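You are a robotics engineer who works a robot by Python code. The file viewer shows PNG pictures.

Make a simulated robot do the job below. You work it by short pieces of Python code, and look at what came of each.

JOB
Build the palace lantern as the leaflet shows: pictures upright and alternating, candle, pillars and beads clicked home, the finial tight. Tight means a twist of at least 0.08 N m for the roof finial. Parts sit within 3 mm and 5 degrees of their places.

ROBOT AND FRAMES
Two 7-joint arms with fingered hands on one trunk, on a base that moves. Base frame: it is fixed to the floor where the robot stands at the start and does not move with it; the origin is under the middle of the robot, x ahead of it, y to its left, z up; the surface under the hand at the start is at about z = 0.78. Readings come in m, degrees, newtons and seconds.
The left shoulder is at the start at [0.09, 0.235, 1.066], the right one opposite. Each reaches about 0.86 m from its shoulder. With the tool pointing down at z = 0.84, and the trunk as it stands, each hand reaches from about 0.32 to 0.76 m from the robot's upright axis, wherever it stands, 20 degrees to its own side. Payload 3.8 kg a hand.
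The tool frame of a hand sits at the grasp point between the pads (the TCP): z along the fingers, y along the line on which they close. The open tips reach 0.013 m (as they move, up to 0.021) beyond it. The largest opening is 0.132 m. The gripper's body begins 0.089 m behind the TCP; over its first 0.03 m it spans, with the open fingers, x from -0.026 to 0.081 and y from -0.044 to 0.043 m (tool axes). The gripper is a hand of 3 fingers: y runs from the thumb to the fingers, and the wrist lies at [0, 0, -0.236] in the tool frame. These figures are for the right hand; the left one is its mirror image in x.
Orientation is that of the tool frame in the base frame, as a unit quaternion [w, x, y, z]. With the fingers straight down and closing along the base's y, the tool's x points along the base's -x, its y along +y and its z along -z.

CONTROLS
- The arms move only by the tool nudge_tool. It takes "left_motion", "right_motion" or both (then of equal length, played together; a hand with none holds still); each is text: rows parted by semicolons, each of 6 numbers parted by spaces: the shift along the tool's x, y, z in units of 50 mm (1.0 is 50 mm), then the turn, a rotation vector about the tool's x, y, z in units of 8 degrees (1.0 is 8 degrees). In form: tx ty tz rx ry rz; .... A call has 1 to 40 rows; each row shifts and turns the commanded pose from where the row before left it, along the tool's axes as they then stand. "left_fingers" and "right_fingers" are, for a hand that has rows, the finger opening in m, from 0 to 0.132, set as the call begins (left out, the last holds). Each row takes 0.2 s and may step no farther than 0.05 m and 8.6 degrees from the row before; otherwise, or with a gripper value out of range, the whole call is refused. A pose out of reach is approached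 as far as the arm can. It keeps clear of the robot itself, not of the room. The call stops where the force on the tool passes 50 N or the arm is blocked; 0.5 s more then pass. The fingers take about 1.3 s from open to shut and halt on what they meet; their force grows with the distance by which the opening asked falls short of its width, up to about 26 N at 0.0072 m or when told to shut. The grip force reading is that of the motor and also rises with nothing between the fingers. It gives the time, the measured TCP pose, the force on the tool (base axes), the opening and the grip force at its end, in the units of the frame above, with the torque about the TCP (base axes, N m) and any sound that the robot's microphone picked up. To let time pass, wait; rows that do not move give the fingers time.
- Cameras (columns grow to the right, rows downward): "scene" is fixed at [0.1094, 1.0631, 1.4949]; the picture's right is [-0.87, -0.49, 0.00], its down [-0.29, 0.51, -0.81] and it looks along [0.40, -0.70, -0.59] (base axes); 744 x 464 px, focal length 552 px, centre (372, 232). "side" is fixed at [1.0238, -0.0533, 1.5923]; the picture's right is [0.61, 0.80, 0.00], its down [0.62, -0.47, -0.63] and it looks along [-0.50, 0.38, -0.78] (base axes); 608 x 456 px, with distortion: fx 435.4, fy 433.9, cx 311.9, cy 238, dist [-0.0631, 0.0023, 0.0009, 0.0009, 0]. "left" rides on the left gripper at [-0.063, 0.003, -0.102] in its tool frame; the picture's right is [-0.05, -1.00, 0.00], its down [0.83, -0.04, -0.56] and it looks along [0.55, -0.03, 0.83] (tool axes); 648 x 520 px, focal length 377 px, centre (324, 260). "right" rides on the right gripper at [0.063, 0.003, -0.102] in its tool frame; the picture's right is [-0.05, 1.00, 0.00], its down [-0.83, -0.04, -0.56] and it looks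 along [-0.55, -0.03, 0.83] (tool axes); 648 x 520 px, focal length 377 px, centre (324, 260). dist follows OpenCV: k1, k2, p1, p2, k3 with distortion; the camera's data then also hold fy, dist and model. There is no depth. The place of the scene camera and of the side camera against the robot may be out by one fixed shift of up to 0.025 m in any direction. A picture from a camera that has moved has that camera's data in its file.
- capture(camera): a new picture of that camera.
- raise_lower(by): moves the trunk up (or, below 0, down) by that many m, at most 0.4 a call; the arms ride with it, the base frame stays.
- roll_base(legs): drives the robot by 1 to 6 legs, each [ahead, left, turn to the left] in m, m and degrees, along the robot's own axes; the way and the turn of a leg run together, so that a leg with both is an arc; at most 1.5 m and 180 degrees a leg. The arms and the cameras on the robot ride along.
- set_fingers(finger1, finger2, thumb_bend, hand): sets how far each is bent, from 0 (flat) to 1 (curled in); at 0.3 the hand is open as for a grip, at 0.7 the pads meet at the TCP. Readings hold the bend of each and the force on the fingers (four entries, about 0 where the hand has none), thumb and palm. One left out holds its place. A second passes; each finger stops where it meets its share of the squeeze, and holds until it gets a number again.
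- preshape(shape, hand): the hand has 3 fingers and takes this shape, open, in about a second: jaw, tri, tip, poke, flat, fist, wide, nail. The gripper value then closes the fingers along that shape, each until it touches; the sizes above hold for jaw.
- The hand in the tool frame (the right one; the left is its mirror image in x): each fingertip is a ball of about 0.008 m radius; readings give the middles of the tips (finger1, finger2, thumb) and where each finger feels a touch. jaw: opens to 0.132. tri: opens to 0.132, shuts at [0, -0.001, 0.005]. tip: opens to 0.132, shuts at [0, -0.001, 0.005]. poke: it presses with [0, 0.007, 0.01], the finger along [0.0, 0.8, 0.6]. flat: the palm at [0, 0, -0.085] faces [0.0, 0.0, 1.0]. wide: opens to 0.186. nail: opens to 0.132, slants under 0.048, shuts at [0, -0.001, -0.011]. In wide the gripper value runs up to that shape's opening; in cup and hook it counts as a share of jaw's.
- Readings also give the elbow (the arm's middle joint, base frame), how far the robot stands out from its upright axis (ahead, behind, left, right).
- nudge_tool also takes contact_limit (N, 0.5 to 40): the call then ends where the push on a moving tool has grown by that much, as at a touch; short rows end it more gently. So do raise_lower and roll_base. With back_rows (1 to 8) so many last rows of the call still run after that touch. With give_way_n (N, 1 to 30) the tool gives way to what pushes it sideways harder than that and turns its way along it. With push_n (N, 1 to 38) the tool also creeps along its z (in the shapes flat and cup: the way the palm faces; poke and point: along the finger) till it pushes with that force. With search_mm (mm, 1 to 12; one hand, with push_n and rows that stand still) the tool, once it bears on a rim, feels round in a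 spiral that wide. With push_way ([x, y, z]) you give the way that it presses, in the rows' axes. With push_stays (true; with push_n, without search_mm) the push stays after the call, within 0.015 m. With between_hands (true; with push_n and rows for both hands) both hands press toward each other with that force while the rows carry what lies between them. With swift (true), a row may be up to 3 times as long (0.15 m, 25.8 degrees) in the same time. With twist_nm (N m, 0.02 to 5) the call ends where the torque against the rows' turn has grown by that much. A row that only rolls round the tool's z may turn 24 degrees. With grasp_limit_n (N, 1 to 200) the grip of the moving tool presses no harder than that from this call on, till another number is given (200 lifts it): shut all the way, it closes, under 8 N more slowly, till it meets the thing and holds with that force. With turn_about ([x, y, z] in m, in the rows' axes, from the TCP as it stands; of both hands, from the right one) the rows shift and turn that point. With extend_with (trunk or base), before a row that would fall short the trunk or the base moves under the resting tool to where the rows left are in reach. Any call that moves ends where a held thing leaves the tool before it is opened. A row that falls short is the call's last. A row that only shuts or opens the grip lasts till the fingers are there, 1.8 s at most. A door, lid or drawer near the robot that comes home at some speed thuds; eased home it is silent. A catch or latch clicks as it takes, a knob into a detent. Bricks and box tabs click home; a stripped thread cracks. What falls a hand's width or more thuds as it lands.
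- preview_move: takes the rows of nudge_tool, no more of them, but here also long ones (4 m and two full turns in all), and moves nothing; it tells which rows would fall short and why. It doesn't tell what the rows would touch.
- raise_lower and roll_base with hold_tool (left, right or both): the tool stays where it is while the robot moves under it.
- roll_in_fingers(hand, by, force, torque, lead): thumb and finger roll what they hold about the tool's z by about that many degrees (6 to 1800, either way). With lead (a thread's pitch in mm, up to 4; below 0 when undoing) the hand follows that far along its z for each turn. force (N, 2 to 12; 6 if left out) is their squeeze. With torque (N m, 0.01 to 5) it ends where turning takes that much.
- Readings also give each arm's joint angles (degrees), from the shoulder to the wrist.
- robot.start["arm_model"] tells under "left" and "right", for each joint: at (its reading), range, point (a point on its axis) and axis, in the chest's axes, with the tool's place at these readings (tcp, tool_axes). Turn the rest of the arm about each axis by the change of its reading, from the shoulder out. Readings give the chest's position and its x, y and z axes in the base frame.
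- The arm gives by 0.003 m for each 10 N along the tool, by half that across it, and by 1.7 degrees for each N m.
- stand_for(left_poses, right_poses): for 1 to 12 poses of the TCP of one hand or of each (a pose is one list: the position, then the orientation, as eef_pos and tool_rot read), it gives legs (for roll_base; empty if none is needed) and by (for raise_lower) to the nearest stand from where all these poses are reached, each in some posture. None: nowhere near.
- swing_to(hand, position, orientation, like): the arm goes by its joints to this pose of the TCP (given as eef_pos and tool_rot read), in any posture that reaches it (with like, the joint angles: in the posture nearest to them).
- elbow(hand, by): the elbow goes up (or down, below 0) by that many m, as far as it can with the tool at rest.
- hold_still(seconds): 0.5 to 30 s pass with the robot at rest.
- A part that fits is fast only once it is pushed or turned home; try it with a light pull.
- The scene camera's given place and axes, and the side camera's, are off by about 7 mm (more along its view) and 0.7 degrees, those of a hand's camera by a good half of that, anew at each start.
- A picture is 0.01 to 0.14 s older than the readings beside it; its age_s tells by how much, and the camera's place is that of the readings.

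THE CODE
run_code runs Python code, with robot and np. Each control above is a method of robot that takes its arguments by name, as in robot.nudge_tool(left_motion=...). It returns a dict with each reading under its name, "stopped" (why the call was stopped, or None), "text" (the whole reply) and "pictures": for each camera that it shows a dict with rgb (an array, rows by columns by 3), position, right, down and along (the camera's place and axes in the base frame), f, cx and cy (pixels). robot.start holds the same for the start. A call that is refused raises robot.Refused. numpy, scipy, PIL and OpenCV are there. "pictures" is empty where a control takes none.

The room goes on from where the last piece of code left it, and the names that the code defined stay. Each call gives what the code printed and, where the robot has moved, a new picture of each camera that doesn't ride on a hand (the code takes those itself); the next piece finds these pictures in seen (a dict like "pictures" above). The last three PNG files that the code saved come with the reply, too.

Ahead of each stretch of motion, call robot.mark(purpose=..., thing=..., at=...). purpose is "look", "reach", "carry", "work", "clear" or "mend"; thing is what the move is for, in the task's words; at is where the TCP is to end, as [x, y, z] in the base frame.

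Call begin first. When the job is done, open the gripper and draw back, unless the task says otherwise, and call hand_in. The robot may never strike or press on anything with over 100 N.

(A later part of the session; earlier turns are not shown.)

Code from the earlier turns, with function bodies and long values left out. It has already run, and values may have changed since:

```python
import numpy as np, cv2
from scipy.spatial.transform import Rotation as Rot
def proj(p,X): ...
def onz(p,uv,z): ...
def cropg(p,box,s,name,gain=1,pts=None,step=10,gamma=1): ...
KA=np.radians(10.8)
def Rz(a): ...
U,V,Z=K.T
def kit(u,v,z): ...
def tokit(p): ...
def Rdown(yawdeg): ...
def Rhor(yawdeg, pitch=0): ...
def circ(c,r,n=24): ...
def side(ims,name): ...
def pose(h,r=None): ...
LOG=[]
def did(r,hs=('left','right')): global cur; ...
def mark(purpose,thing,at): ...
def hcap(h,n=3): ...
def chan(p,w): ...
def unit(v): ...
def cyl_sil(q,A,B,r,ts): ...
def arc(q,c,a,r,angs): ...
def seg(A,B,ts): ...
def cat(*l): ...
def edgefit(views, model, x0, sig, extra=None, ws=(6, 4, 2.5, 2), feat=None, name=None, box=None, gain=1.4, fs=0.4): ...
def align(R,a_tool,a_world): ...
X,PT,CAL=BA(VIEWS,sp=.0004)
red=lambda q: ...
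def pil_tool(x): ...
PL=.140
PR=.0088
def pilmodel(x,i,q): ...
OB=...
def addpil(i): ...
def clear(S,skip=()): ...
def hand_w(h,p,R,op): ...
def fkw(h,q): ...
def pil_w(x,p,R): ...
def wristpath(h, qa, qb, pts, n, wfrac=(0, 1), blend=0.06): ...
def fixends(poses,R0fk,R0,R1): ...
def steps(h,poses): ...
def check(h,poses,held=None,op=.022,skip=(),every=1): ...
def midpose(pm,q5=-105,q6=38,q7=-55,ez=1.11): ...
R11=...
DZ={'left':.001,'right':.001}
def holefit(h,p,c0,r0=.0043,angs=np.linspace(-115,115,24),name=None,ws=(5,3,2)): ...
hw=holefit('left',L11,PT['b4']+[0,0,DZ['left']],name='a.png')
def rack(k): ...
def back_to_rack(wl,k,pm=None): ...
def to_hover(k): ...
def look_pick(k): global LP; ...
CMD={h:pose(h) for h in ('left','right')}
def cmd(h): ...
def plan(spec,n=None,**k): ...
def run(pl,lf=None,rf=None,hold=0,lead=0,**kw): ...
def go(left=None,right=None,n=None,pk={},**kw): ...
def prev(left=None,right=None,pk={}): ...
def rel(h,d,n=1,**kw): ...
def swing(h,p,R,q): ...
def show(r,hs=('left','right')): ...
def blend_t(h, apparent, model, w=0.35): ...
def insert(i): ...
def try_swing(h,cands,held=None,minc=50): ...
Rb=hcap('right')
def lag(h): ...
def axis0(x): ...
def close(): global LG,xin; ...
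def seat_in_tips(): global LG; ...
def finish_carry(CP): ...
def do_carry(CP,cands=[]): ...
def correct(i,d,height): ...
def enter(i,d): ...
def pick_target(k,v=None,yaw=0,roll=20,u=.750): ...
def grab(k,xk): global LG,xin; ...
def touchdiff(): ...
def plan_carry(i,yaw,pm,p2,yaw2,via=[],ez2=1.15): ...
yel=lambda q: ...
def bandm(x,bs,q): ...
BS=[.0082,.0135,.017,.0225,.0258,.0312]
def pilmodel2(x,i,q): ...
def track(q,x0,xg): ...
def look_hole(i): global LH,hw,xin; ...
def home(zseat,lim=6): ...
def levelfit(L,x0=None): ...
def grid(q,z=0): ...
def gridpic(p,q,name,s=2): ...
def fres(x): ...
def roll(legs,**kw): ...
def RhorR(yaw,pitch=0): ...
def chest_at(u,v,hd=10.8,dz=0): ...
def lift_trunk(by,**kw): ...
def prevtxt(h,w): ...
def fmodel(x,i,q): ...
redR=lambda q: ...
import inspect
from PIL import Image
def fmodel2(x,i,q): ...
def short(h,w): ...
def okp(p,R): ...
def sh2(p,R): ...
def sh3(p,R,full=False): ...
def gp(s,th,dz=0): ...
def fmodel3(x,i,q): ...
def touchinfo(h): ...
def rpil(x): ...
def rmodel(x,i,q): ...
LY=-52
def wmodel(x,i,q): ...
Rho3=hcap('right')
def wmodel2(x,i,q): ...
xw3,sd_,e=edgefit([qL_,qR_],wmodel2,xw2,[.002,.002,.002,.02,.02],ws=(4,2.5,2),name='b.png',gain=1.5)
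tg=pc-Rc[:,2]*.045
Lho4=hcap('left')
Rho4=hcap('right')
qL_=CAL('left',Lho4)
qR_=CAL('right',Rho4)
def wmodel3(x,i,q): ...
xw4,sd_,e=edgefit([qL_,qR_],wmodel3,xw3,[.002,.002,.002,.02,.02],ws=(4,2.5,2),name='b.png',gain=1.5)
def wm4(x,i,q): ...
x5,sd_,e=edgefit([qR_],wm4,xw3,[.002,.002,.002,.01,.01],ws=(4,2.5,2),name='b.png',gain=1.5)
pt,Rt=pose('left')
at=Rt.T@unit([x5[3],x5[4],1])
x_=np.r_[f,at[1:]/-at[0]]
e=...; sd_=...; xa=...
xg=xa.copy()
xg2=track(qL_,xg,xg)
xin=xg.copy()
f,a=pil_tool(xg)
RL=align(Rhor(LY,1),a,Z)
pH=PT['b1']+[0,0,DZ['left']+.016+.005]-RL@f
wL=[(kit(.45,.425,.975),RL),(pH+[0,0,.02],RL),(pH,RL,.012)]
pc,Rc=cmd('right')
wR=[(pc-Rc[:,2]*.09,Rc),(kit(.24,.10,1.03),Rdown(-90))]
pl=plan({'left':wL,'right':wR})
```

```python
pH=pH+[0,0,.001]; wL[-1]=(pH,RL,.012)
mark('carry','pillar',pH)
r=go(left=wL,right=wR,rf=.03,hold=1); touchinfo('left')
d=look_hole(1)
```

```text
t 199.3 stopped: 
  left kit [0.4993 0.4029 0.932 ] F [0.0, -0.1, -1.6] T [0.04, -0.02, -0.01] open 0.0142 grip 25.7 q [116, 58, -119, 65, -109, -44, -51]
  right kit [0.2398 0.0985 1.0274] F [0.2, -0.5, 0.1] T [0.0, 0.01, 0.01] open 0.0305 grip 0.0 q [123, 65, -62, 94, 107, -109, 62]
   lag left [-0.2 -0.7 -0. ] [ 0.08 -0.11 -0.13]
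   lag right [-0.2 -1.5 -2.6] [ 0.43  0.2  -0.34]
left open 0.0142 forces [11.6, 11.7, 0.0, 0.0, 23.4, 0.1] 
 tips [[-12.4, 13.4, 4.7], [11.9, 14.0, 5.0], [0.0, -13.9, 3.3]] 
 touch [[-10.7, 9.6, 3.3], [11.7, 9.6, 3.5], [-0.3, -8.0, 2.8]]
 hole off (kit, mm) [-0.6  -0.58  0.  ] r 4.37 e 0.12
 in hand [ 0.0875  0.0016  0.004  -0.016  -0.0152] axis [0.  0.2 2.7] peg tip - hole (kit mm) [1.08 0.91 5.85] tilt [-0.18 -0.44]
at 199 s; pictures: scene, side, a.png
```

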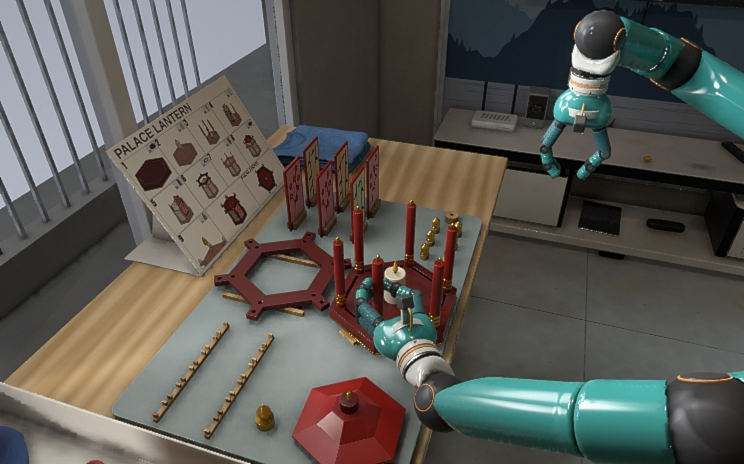

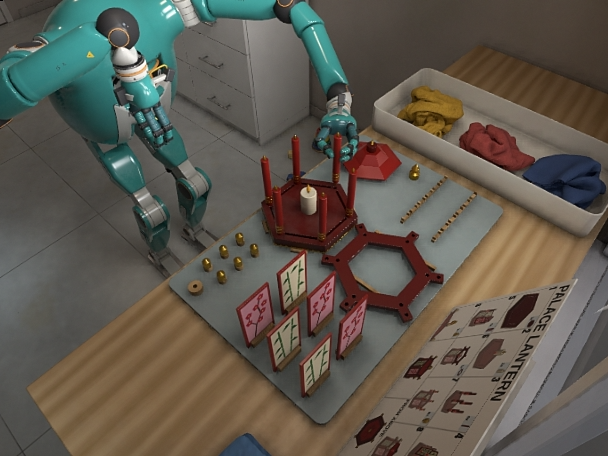

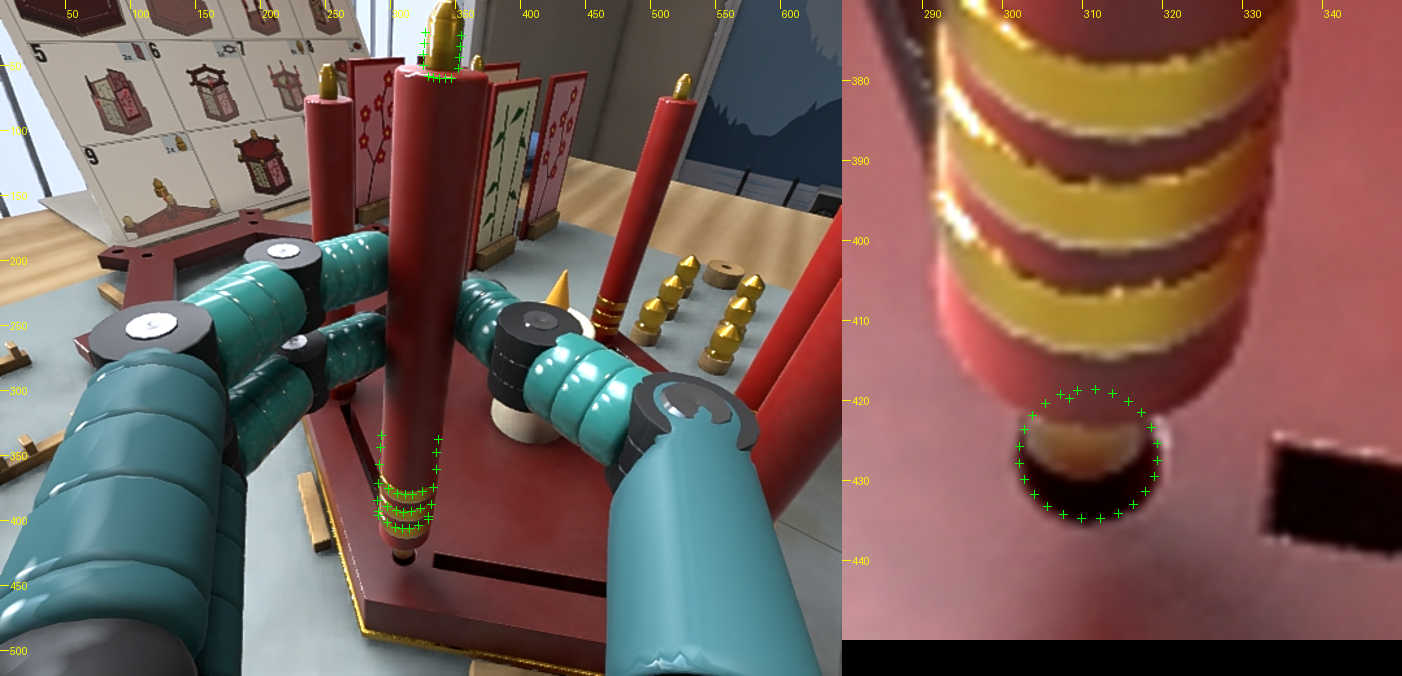

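```python
q=CAL('left',LH); pt,Rt=pose('left'); f,a=pil_tool(xin); A_=pt+Rt@f; aw=Rt@a
P=np.r_[arc(q,A_,aw,PR,np.arange(-90,91,15))[0],arc(q,A_-aw*.016,aw,.0028,np.arange(-90,91,30))[0]]
i1=cropg(LH,(285,395,340,445),14,None,1.8,proj(q,P))
A5=x5[:3]; a5=unit([x5[3],x5[4],1])
P=np.r_[arc(qR_,A5,a5,PR,np.arange(-90,91,15))[0],arc(qR_,A5-a5*.016,a5,.0028,np.arange(-90,91,30))[0]]
i2=cropg(Rho4,(305,225,360,275),14,None,1.8,proj(qR_,P))
side([i1,i2],'a.png')
```

```text
at 199 s; pictures: a.png
```

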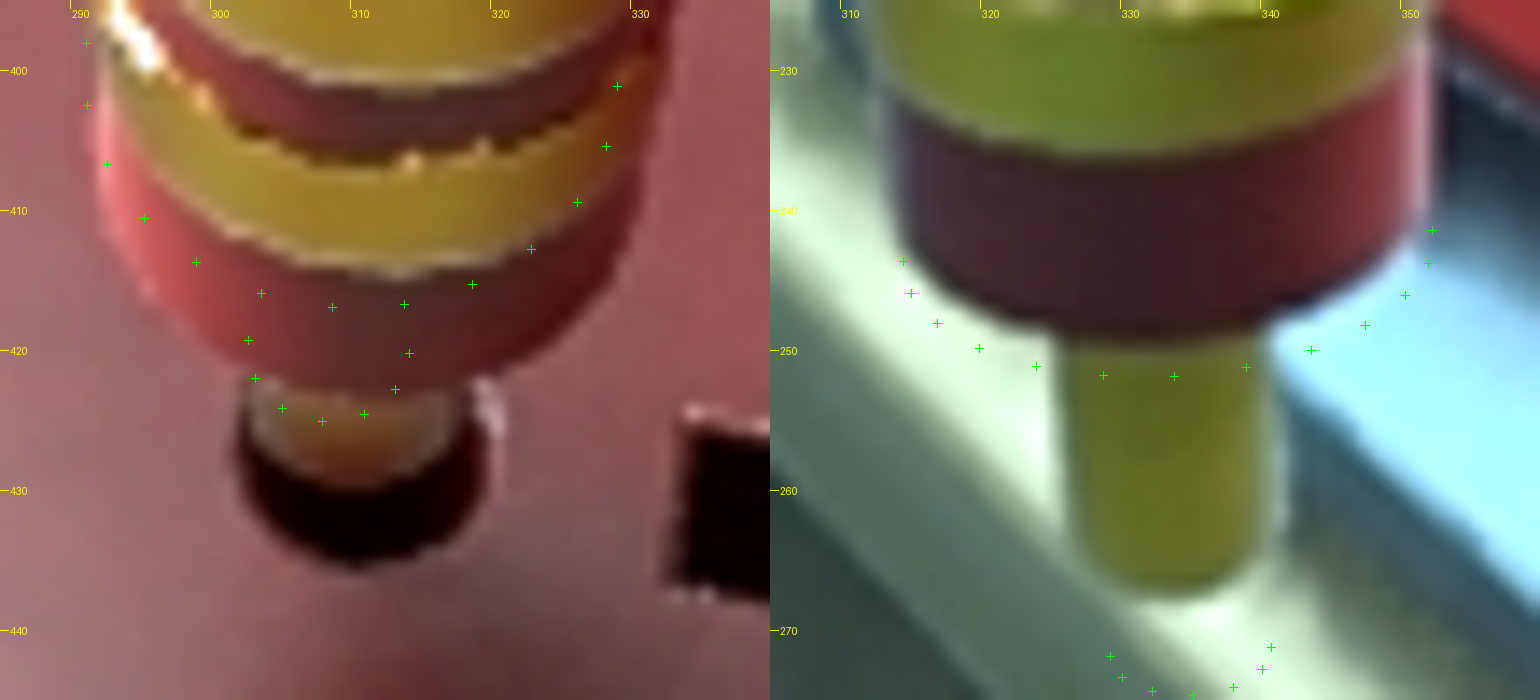

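```python
def pm_full(A,a,q,pl,foot_sil=True,ts=np.linspace(.26,.45,6)):
    B=A+a*PL
    return cat(cyl_sil(q,A,B,PR,np.r_[.015,.03,ts]),*[arc(q,A+a*b,a,.0092,[-35,-15,0,15,35]) for b in BS],arc(q,A+a*.0003,a,PR-.0002,[-70,-55,-40,40,55,70]),arc(q,A-a*pl,a,.0026,[-30,0,30]))
ims=[]
for nm,pic,x0 in (('Rho4',Rho4,np.r_[x5[:3]+[0,0,.0005],xw3[3:],.0125]),('Rho3',Rho3,np.r_[xw3,.0125])):
    q=CAL('right',pic)
    x,sd_,e=edgefit([q],lambda x,i,q:pm_full(x[:3],unit([x[3],x[4],1]),q,x[5]),x0,[.002,.002,.002,.005,.005,.003],ws=(3,2,1.5),name='b.png' if nm=='Rho4' else None,gain=1.6)
    pt,Rt=Lho4['tool']; f=Rt.T@(x[:3]-pt); at=Rt.T@unit([x[3],x[4],1]); print(nm,f,at,x[5],sd_,e)
q=CAL('left',LH); pt,Rt=LH['tool']
def lm(x,i,q):
    pt,Rt=q['tool']; f,a=pil_tool(x); A=pt+Rt@f; a=Rt@a; B=A+a*PL
    return cat(pm_full(A,a,q,x[5],ts=np.r_[.26,.3,.35,.4,.85,.9,.95]),arc(q,B-a*.0003,a,PR-.0005,[105,120,135,225,240,255]))
for z0 in (.0005,.002):
    x,sd_,e=edgefit([q],lm,[.0876,.001,z0-.0005,-.013,0,.0125],[.001,.002,.002,.02,.02,.002],lambda x:(axis0(x)[2:]-z0)/.0002,ws=(3,2,1.5),name='a.png',gain=1.5); print(x,axis0(x)*1e3,sd_,e)
xfull=x
for L in LOG:
    if 60<L['time_s']<78 or 94<L['time_s']<99: print(L['time_s'],tokit(L['left_eef_pos']).round(4),L['left_contact_force'],(L['stopped'] or '')[:150])
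```

```text
Rho4 [0.0873 0.0009 0.0022] [-0.9999 -0.0059 -0.014 ] 0.01330786604445637 [0.0003 0.001  0.0005 0.0044 0.0087 0.0004] 0.22303705066056023
Rho3 [0.0876 0.     0.0044] [-0.9996  0.0132 -0.0239] 0.012932030031942038 [0.0002 0.0004 0.0004 0.004  0.0084 0.0004] 0.1535426488027047
[ 0.087   0.001  -0.0004 -0.012   0.0105  0.0131] [ 0.     -0.0487  0.469 ] [0.0001 0.0001 0.0001 0.0008 0.0021 0.0003] 0.11982376584354532
[ 0.087   0.001  -0.0003 -0.0123  0.0026  0.0135] [ 0.     -0.0767 -0.0885] [0.0001 0.0001 0.0002 0.001  0.0065 0.0005] 0.12286004911891224
60.7 [0.6907 0.4473 0.9299] [-0.3, 0.3, -0.2] 
63.0 [0.7521 0.52   0.8341] [-0.1, -0.3, -0.6] 
64.4 [0.7503 0.5257 0.8149] [0.3, 0.2, 0.0] 
65.5 [0.7501 0.526  0.815 ] [0.6, -0.1, -0.2] 
68.3 [0.6338 0.44   0.9645] [0.2, -0.5, -0.6] 
70.6 [0.5592 0.3456 1.0044] [-0.3, 0.4, -0.8] 
72.5 [0.4138 0.2569 0.9333] [0.3, -0.6, -1.1] 
74.0 [0.4147 0.2573 0.9264] [0.2, 0.3, -0.3] stopped in row 5 (left hand): the force on the tool changed by as much as was asked; the commanded pose now lies on the row's line, as far along as th
76.0 [0.4148 0.2572 0.9264] [0.2, 0.2, 0.4] 
77.8 [0.5597 0.3849 0.9902] [-0.2, 0.6, -0.6] 
95.1 [0.4143 0.2529 0.9201] [-0.2, 0.3, -0.8] 
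97.0 [0.414  0.2537 0.9126] [-0.8, 0.4, 1.8] stopped in row 6 (left hand): the force on the tool changed by as much as was asked; the commanded pose now lies on the row's line, as far along as th
97.9 [0.4141 0.2537 0.9131] [0.4, 0.5, -5.8]
at 199 s; pictures: b.png, a.png
```

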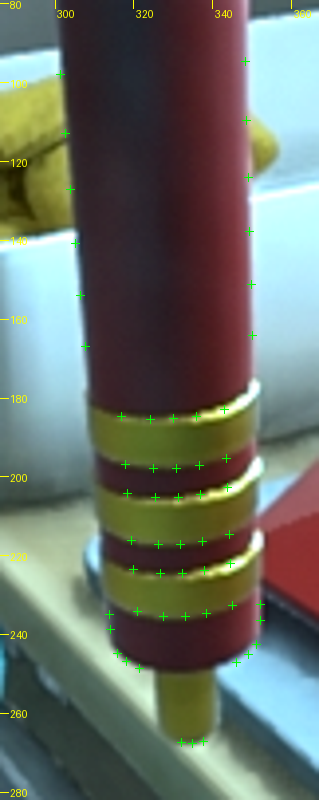

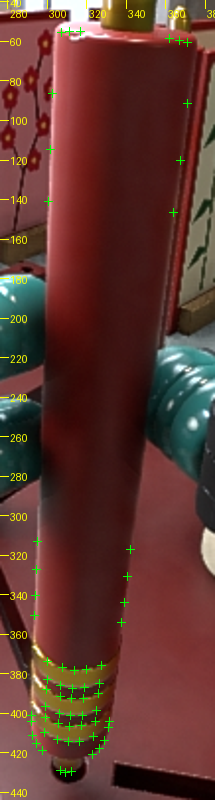

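```python
xin=np.array([0.0872,0.001,-0.0003,-0.012,0.008]); PEG=.0135
def look1():
    global xin,hw,LH
    LH=hcap('left'); q=CAL('left',LH); z0=axis0(xin)[2]
    x,sd_,e=edgefit([q],lm,np.r_[xin,.0132],[.0005,.002,.002,.02,.02,.0003],lambda x:(axis0(x)[2:]-z0)/.0002,ws=(2.5,2,1.5)); xin=x[:5]
    hw=holefit('left',LH,PT['b1']+[0,0,DZ['left']],angs=np.linspace(-90,90,22),ws=(3,2))
    pt,Rt=pose('left'); f,a=pil_tool(xin); d=pt+Rt@(f-a*PEG)-hw
    print(' in hand',xin,round(e,2),'peg tip - hole (kit mm)',(tokit(d)*1e3).round(2),'tilt',np.degrees(tokit(Rt@a)[:2]).round(2))
    cropg(LH,(280,380,345,450),11,'a.png',1.8,proj(q,np.r_[circ(hw,.0043),lm(x,0,q)[0],[pt+Rt@(f-a*PEG)]])); return d
d=look1()
```

```text
hole off (kit, mm) [-0.62 -0.62  0.  ] r 4.37 e 0.09
 in hand [ 0.087   0.001  -0.0004 -0.0121  0.0093] 0.12 peg tip - hole (kit mm) [-2.35  4.3   8.94] tilt [ 0.86 -1.41]
at 199 s; pictures: a.png
```

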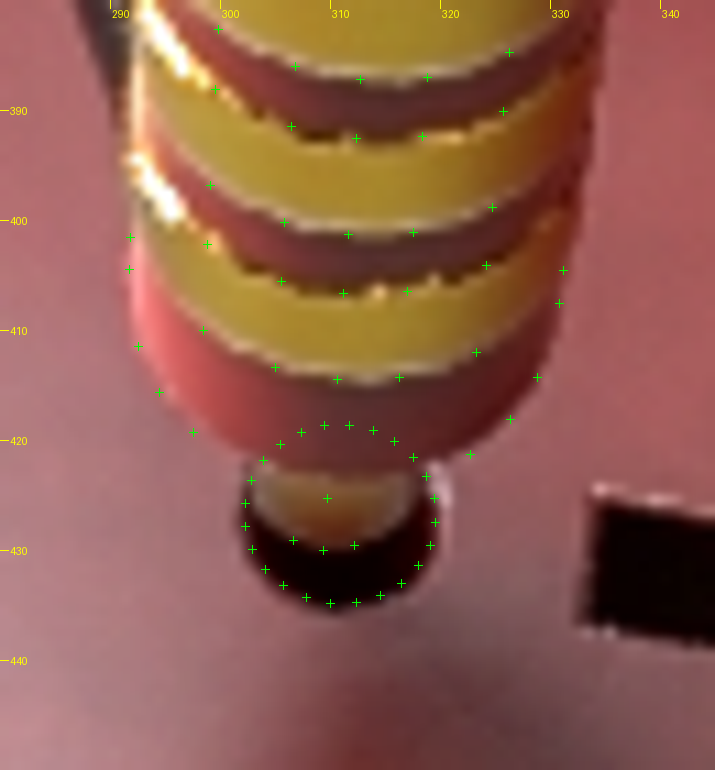

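```python
def corr1(d,height,kt=.6):
    f,a=pil_tool(xin); pt,Rt=cmd('left'); Rm_=pose('left')[1]; dR=align(Rm_,a,Z)@Rm_.T; dR=Rot.from_rotvec(Rot.from_matrix(dR).as_rotvec()*kt).as_matrix(); R_=dR@Rt; tip=f-a*PEG
    tg=pt+Rt@tip-d+[0,0,height]-R_@tip
    mark('carry','pillar',tg)
    r=go(left=[(tg,R_,.004)],n=2,hold=2); return look1()
d=corr1(d,.003); touchinfo('left')
```

```text
t 200.2 stopped: 
  left kit [0.5002 0.4012 0.9268] F [0.29, -0.29, 0.36] T [0.01, -0.02, 0.02] open 0.0142 grip 26.2 q [114, 57, -118, 64, -108, -45, -52]
   lag left [-0.7  0.4  0.7] [-0.01  0.12  0.06]
 hole off (kit, mm) [-1.03  0.58  0.  ] r 4.19 e 0.11
 in hand [ 0.087   0.001  -0.0005 -0.012   0.0093] 0.12 peg tip - hole (kit mm) [-0.57 -0.23  3.73] tilt [ 0.58 -0.47]
left open 0.0142 forces [11.5, 11.6, 0.0, 0.0, 23.4, 0.0] 
 tips [[-12.4, 13.4, 4.7], [11.9, 14.0, 5.0], [0.0, -13.9, 3.3]] 
 touch [[-11.3, 9.7, 1.8], [12.0, 9.4, 3.4], [0.1, -8.4, 1.7]]
at 200 s; pictures: scene, side, a.png
```

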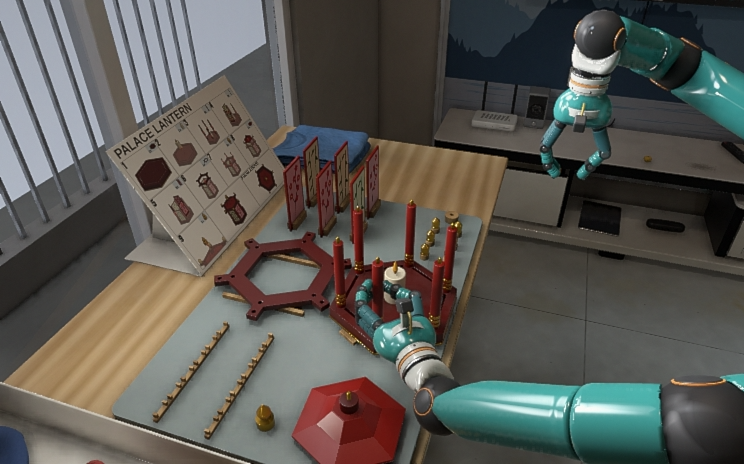

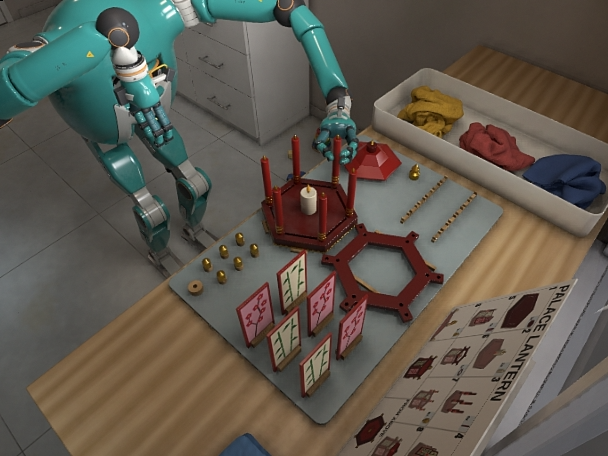

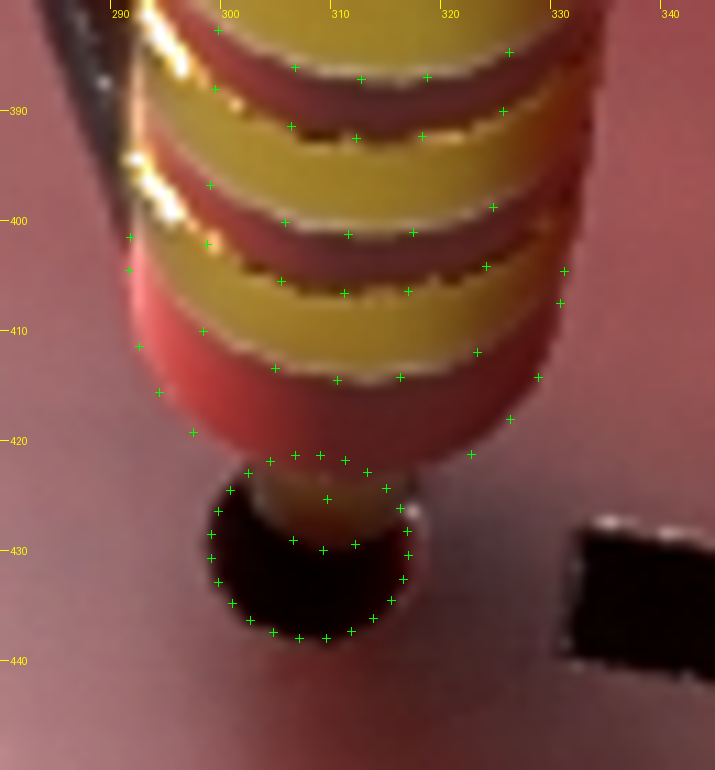

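```python
pt,Rt=cmd('left'); f,a=pil_tool(xin); zseat=(PT['b1']+[0,0,DZ['left']]-Rt@f)[2]
mark('work','pillar',np.r_[pt[:2],zseat])
p1=pt-np.r_[d[:2]*.6,0]; p1[2]=zseat+.0153; p2=p1.copy(); p2[2]=zseat+.0085
r=run({'left':[(p1,Rt)]+[(p1+(p2-p1)*k/5,Rt) for k in range(1,6)]},contact_limit=2.2)
print('height over seat',round((pose('left')[0][2]-zseat)*1e3,1)); touchinfo('left')
ok=False
if not(r['stopped'] and pose('left')[0][2]-zseat>.0105): ok=home(zseat)
print(ok); touchinfo('left')
LH2=hcap('left'); cropg(LH2,(200,300,450,500),4,'a.png',1.6)
```

```text
t 201.7 stopped: 
  left kit [0.5003 0.4001 0.9172] F [0.6, -0.2, 0.6] T [-0.01, 0.02, 0.01] open 0.0142 grip 25.6 q [113, 56, -118, 63, -108, -45, -52]
   lag left [-1.  -0.8 -0.9] [-0.01  0.12  0.06]
height over seat 7.6
left open 0.0142 forces [11.7, 11.5, 0.0, 0.0, 23.4, 0.1] 
 tips [[-12.4, 13.4, 4.7], [11.9, 14.0, 5.0], [0.0, -13.9, 3.3]] 
 touch [[-10.6, 9.2, 3.7], [11.9, 9.3, 3.8], [0.0, -9.3, 1.6]]
t 203.1 stopped: 
  left kit [0.5018 0.4005 0.91  ] F [-0.4, 0.6, 2.4] T [0.02, -0.04, -0.02] open 0.0142 grip 26.2 q [112, 55, -118, 62, -108, -46, -53]
   lag left [ 0.5 -0.4  2.4] [-0.34  0.04 -0.04]
height over seat 0.4 [[-0.0112, 0.0088, 0.003], [0.0119, 0.0093, 0.0033], [-0.0002, -0.009, 0.002]]
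False
left open 0.0142 forces [11.7, 11.5, 0.0, 0.0, 23.3, 0.0] 
 tips [[-12.4, 13.4, 4.7], [11.9, 14.0, 5.0], [0.0, -13.9, 3.3]] 
 touch [[-11.2, 8.8, 3.0], [11.9, 9.3, 3.3], [-0.2, -9.0, 2.0]]
at 203 s; pictures: scene, side, a.png
```

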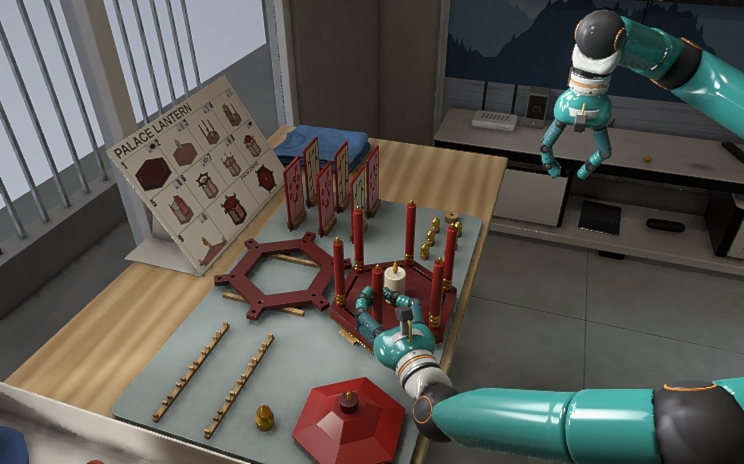

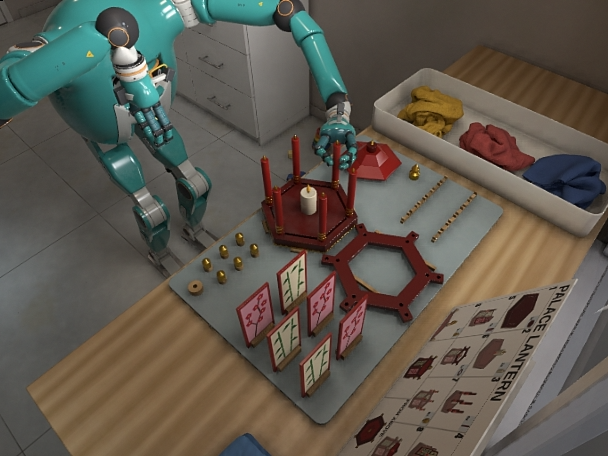

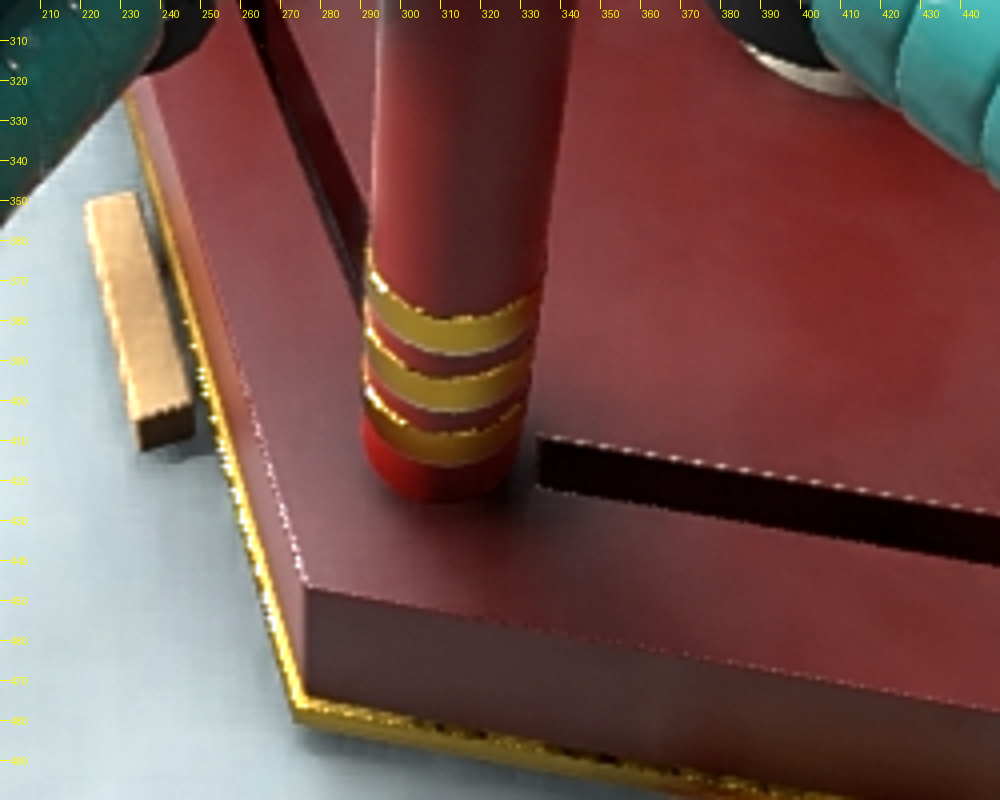

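```python
r=rel('left',[0,0,-.003],3,contact_limit=4.5); print(r['text'][:200].split('time_s')[0], 'snap' in r['text'])
if 'snap' in r['text']:
    r=rel('left',[0,0,.0011+max(pose('left')[0][2]-CMD['left'][0][2],0)],1,hold=2); print(r['left_mean force'])
touchinfo('left')
```

```text
t 203.9 stopped:  | heard: snap
  left kit [0.5    0.3997 0.909 ] F [-1.3, 0.7, 5.7] T [0.0, -0.03, 0.0] open 0.0142 grip 25.8 q [111, 55, -117, 61, -108, -46, -53]
   lag left [-1.2 -1.2  4.4] [-0.36 -0.14 -0.12]
 True
t 204.6 stopped: 
  left kit [0.5001 0.3997 0.9094] F [-0.54, -0.02, 0.33] T [0.0, 0.01, 0.02] open 0.0142 grip 26.0 q [112, 56, -118, 62, -108, -46, -53]
   lag left [-1.1 -1.2 -0.7] [-0.12  0.09 -0.19]
[-0.54, -0.02, 0.33]
left open 0.0142 forces [11.7, 11.5, 0.1, 0.0, 23.0, 0.0] 
 tips [[-11.8, 13.2, 4.3], [11.9, 14.0, 5.0], [0.0, -13.9, 3.3]] 
 touch [[-11.1, 9.4, 2.1], [12.4, 9.2, 3.0], [0.2, -7.3, 2.1]]
at 205 s; pictures: scene, side
```

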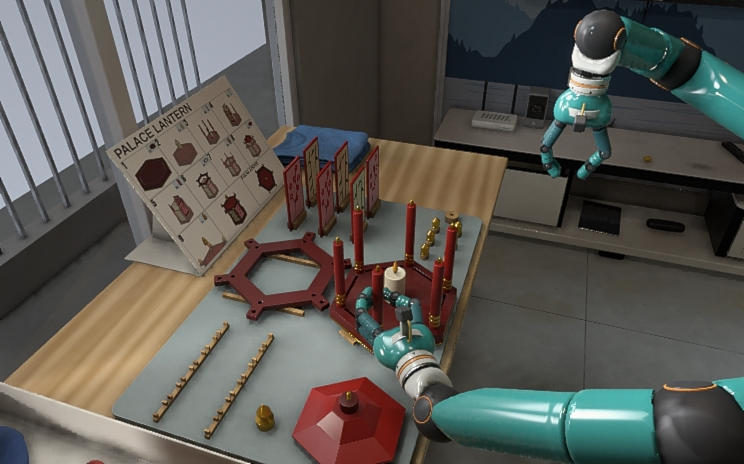

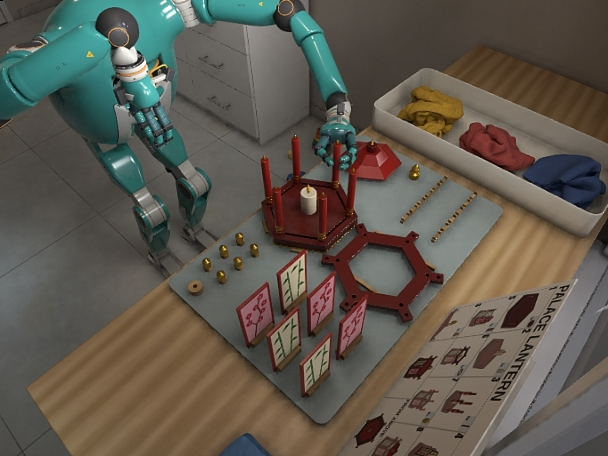

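```python
r=rel('left',[0,0,.002],1,hold=2); print(r['left_mean force']); touchinfo('left')
```

```text
t 205.9 stopped: 
  left kit [0.5019 0.4    0.9114] F [-0.04, -0.34, -0.29] T [0.04, 0.02, 0.0] open 0.0141 grip 26.2 q [112, 56, -118, 62, -109, -45, -52]
   lag left [ 0.7 -0.9 -0.7] [ 0.01  0.3  -0.01]
[-0.04, -0.34, -0.29]
left open 0.0141 forces [11.5, 11.3, 0.1, 0.0, 23.3, 0.0] 
 tips [[-11.8, 13.2, 4.3], [11.9, 14.0, 5.0], [0.0, -13.9, 3.3]] 
 touch [[-10.4, 8.8, 2.0], [12.0, 9.1, 3.1], [0.0, -7.7, 2.4]]
at 206 s; pictures: scene, side
```

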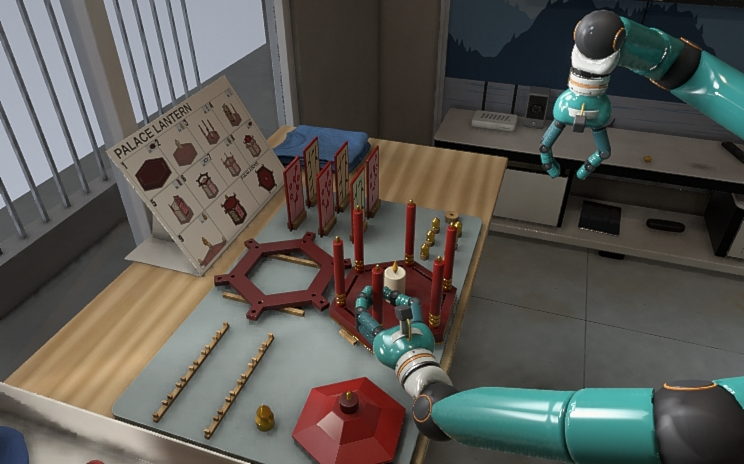

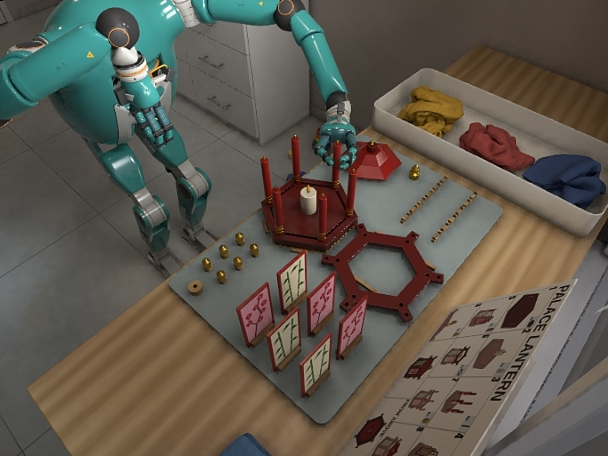

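```python
LH3=hcap('left'); side([cropg(LH2,(270,360,370,460),8,None,1.6),cropg(LH3,(270,360,370,460),8,None,1.6)],'a.png')
for L in LOG[-4:]: print(L['time_s'],L['text'].split('time_s')[0],[l for l in L['text'].split('\n') if 'heard' in l or 'sound' in l])
for L in LOG:
    if 'snap' in L['text']:
        i=[j for j,M in enumerate(LOG) if M is L][0]
        for M in LOG[i:i+3]: print(M['time_s'],round(M['left_eef_pos'][2],4),M['left_contact_force'],M.get('left_mean force'),[l for l in M['text'].split('\n') if 'heard' in l])
        print()
```

```text
203.1  []
203.9  ['heard: snap']
204.6  []
205.9  []
11.2 1.057 [-0.2, -0.4, -0.5] None ['heard: snap']
11.8 1.0571 [-0.6, -0.5, 1.2] None []
13.1 1.0571 [-0.2, 0.3, -0.1] [0.09, -0.14, -0.07] []

33.3 0.9124 [-0.2, 0.3, 1.2] None ['heard: snap']
34.0 0.9126 [-1.3, 1.6, -1.9] [-1.48, 1.74, -2.07] []
36.8 0.9918 [0.7, -0.8, 0.4] None []

54.9 0.9122 [-0.8, -0.3, 6.6] None ['heard: snap']
55.5 0.9126 [-1.0, -0.1, -1.1] [-0.73, -0.39, -1.03] []
57.5 0.9759 [0.8, 0.2, 0.3] None []

97.0 0.9126 [-0.8, 0.4, 1.8] None ['heard: snap']
97.9 0.9131 [0.4, 0.5, -5.8] [0.24, 0.3, -5.3] []
101.3 0.9896 [-0.2, 0.9, 0.2] None []

120.6 0.9108 [0.8, 0.6, 0.8] None ['heard: snap']
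121.2 0.911 [-0.3, -1.0, -2.0] [0.06, 0.13, -1.57] []
123.3 0.9751 [-0.5, 0.4, 0.3] None []

147.1 0.9124 [-0.3, -4.5, -0.5] None ['heard: snap']
147.7 0.9126 [-0.3, -2.8, -2.7] [-0.6, -3.28, -2.47] []
151.7 1.0197 [-0.1, 0.1, 0.3] None []

203.9 0.909 [-1.3, 0.7, 5.7] None ['heard: snap']
204.6 0.9094 [-0.6, -0.3, 0.1] [-0.54, -0.02, 0.33] []
205.9 0.9114 [0.5, -1.6, -2.5] [-0.04, -0.34, -0.29] []
at 206 s; pictures: a.png
```

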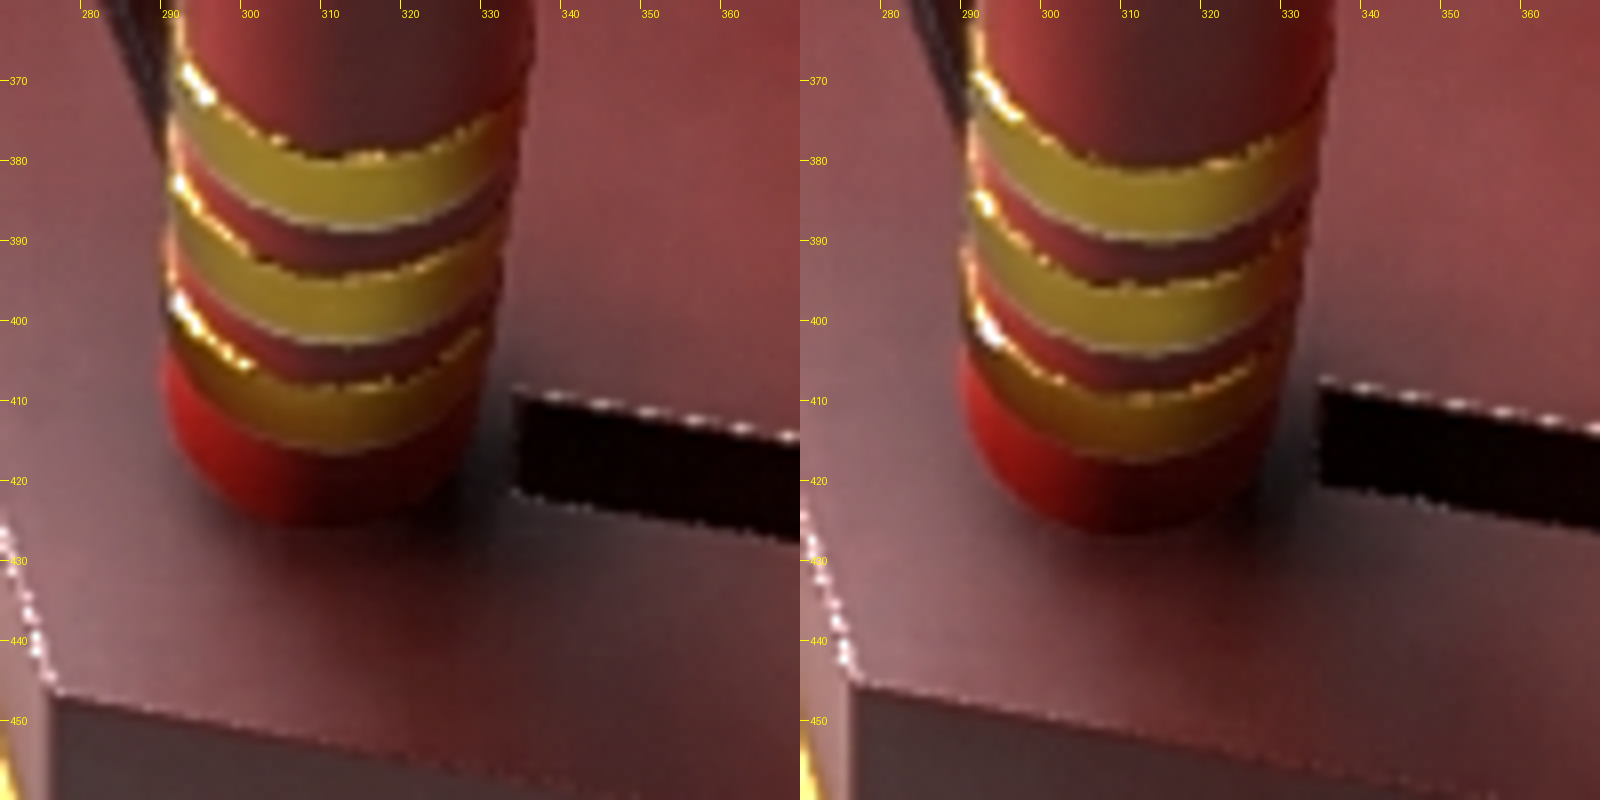

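```python
r=did(robot.hold_still(seconds=.5),['left']); print(r.get('left_mean force'),r['left_contact_force'])
```

```text
t 206.4 stopped: 
  left kit [0.5017 0.3997 0.9127] F [0.59, -1.79, -1.84] T [0.02, 0.04, 0.0] open 0.0142 grip 26.4 q [112, 56, -118, 62, -109, -45, -52]
[0.59, -1.79, -1.84] [-0.2, -2.8, -2.3]
at 206 s; pictures: scene, side
```

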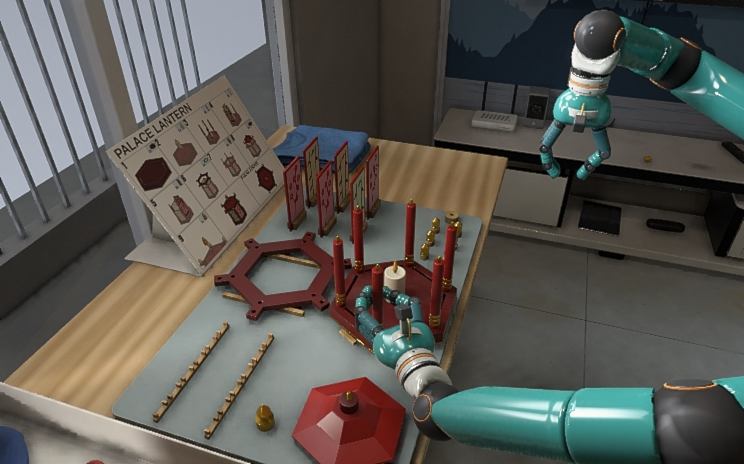

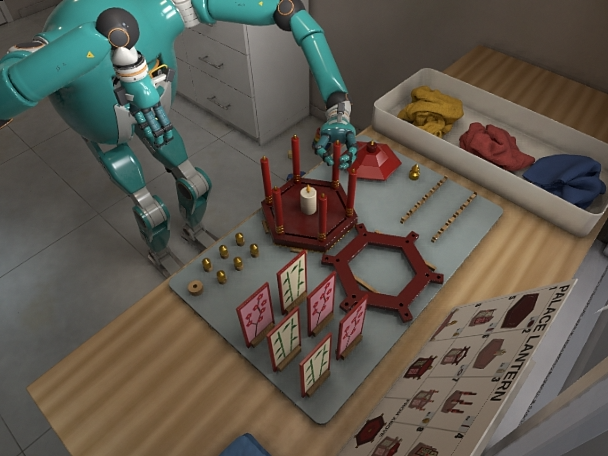

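```python
addpil(1)
q=CAL('left',LH3); zt=PT['bc'][2]+.001
side([cropg(LH3,(0,0,648,520),1.5,None,1.5,step=50)],'a.png')
side([cropg(R11,(0,0,648,520),1.3,None,1.5,step=50),cropg(Rb,(0,0,648,520),1.3,None,1.5,step=50)],'b.png')
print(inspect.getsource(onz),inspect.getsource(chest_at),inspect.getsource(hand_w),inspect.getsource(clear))
print({k:(type(v),np.shape(v) if not callable(v) else '') for k,v in OB.items()})
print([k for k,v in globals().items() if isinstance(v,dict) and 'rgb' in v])
```

```text
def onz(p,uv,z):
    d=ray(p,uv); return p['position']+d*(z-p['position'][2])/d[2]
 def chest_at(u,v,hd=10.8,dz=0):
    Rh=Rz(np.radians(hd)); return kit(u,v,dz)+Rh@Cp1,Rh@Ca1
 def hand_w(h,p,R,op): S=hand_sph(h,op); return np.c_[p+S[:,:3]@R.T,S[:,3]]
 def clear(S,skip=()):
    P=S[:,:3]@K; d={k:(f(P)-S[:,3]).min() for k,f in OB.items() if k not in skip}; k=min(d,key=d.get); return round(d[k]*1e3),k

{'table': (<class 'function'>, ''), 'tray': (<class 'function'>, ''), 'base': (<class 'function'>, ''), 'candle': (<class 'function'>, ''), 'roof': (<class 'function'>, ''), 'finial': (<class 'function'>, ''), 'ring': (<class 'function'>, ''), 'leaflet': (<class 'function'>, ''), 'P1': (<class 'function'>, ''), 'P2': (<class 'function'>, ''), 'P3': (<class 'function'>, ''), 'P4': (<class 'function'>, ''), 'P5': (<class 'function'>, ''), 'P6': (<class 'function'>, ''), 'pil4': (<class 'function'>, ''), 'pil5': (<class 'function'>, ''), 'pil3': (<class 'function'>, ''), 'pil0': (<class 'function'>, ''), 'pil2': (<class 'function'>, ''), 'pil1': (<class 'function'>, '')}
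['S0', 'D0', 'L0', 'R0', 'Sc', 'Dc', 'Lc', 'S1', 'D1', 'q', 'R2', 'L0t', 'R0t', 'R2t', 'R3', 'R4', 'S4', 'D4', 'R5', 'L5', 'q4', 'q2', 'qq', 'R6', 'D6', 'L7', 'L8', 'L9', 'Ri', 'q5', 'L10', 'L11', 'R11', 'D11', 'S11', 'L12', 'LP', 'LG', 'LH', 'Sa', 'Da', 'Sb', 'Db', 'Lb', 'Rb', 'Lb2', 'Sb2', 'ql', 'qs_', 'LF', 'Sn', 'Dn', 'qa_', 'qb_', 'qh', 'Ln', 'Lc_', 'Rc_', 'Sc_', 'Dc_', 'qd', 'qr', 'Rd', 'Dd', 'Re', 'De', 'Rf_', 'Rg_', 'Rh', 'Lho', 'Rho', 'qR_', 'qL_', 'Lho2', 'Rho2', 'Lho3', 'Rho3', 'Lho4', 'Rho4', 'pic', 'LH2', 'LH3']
at 206 s; pictures: a.png, b.png
```

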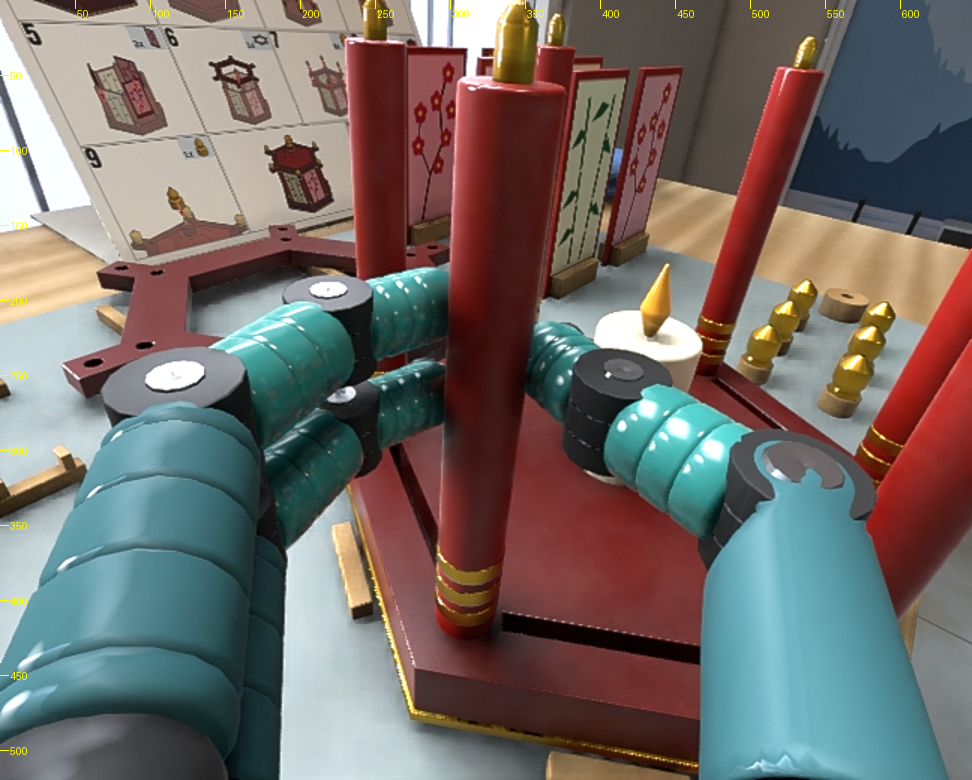

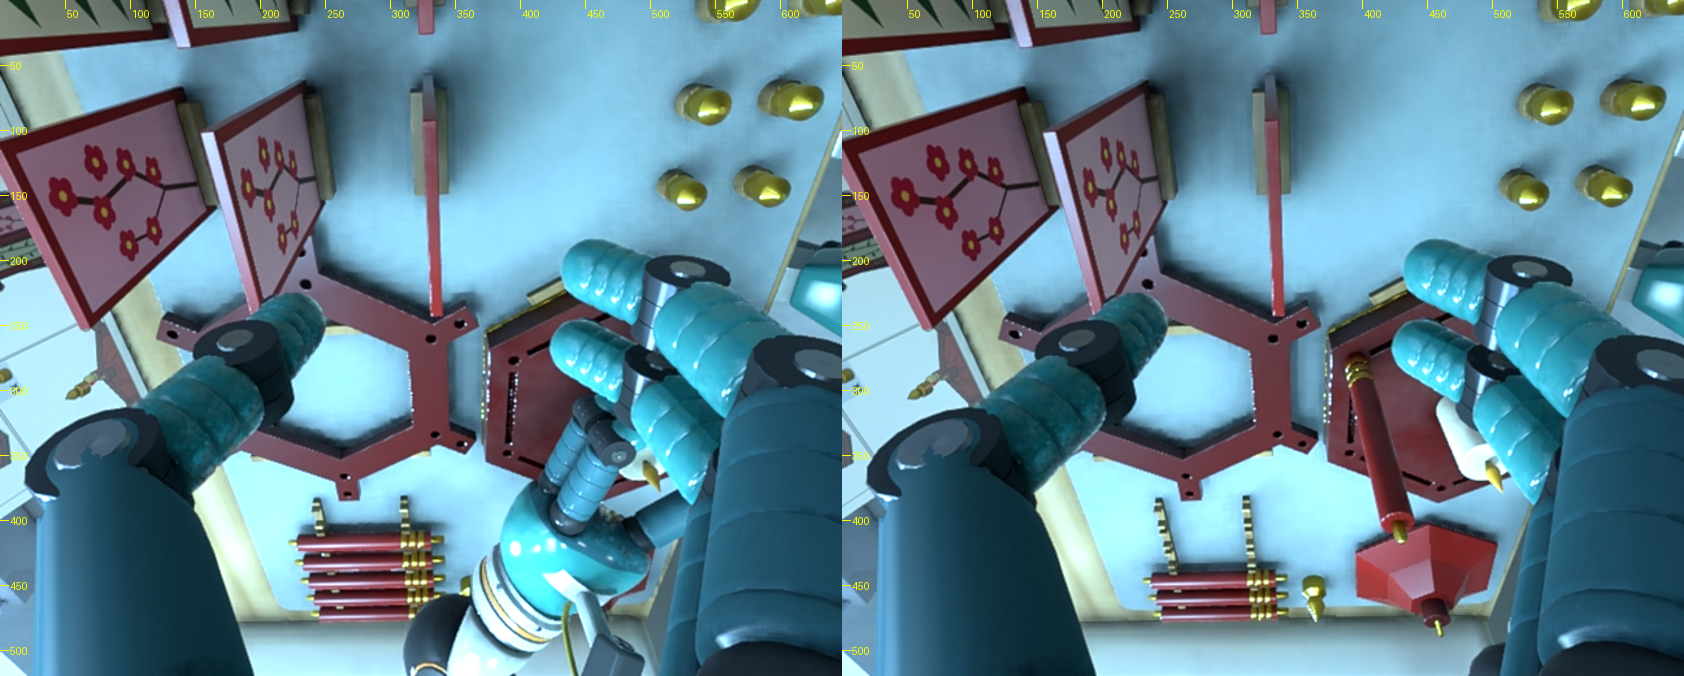

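```python
BC=PT['bc'].copy()
HEX0=np.degrees(np.arctan2(*(PT['b0']-BC)[[1,0]]))-30; print('slot 0 normal, base frame',HEX0,np.degrees(KA))
def slotframe(j):  # centre on the base top, outward normal, tangent
    a=np.radians(HEX0+60*j); n=np.array([np.cos(a),np.sin(a),0]); return BC+n*.0866,n,np.cross(Z,n)
def slotmodel(x,j,q,zt,ts=np.linspace(.05,.55,12)):
    c,n,t=slotframe(j); c=np.r_[c[:2],zt]+n*x[0]; L0=x[2]
    return cat(seg(c+n*x[1]/2-t*L0,c+n*x[1]/2+t*L0,ts),seg(c-n*x[1]/2-t*L0,c-n*x[1]/2+t*L0,ts),seg(c-n*x[1]/2-t*L0,c+n*x[1]/2-t*L0,[.3,.5,.7]))
for pic in (LH3,LH2,LH):
    q=CAL('left',pic)
    x,sd_,e=edgefit([q],lambda x,i,q:slotmodel(x,2,q,zt),[0,.006,.038],[.002,.002,.002],feat=lambda q:np.log(chan(q,[1,0,0])+10)*60,ws=(5,3,2),name='a.png',gain=2); print(x*1e3,e)
def boxpts(c,R,dims):
    w,t,h=dims; return np.array([c+R@[sx*w/2,sy*t/2,-sz*h] for sz in (0,1) for sx,sy in ((-1,-1),(1,-1),(1,1),(-1,1))])
PAN={1:(.644,.096),2:(.719,.096),3:(.793,.096),4:(.644,-.004),5:(.719,-.004),6:(.793,-.004)}
RP=Rz(KA+np.pi/2)
ims=[]
for pic,h,box,s in ((R11,'right',(0,0,400,270),2.6),(Lho4,'left',(170,50,330,200),4.6)):
    q=CAL(h,pic); P=np.concatenate([boxpts(kit(*PAN[i],.947),RP,(.073,.004,.155)) for i in PAN]); ims.append(cropg(pic,box,s,None,1.6,proj(q,P),step=20))
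side(ims,'b.png')
```

```text
slot 0 normal, base frame 10.673476422124992 10.8
[-0.7754  5.7566 38.3794] 0.03785237929296649
[ 0.5603  5.7671 38.6835] 0.044864916518694925
[ 0.8523  5.7721 37.5543] 0.00908130334419326
at 206 s; pictures: a.png, b.png
```

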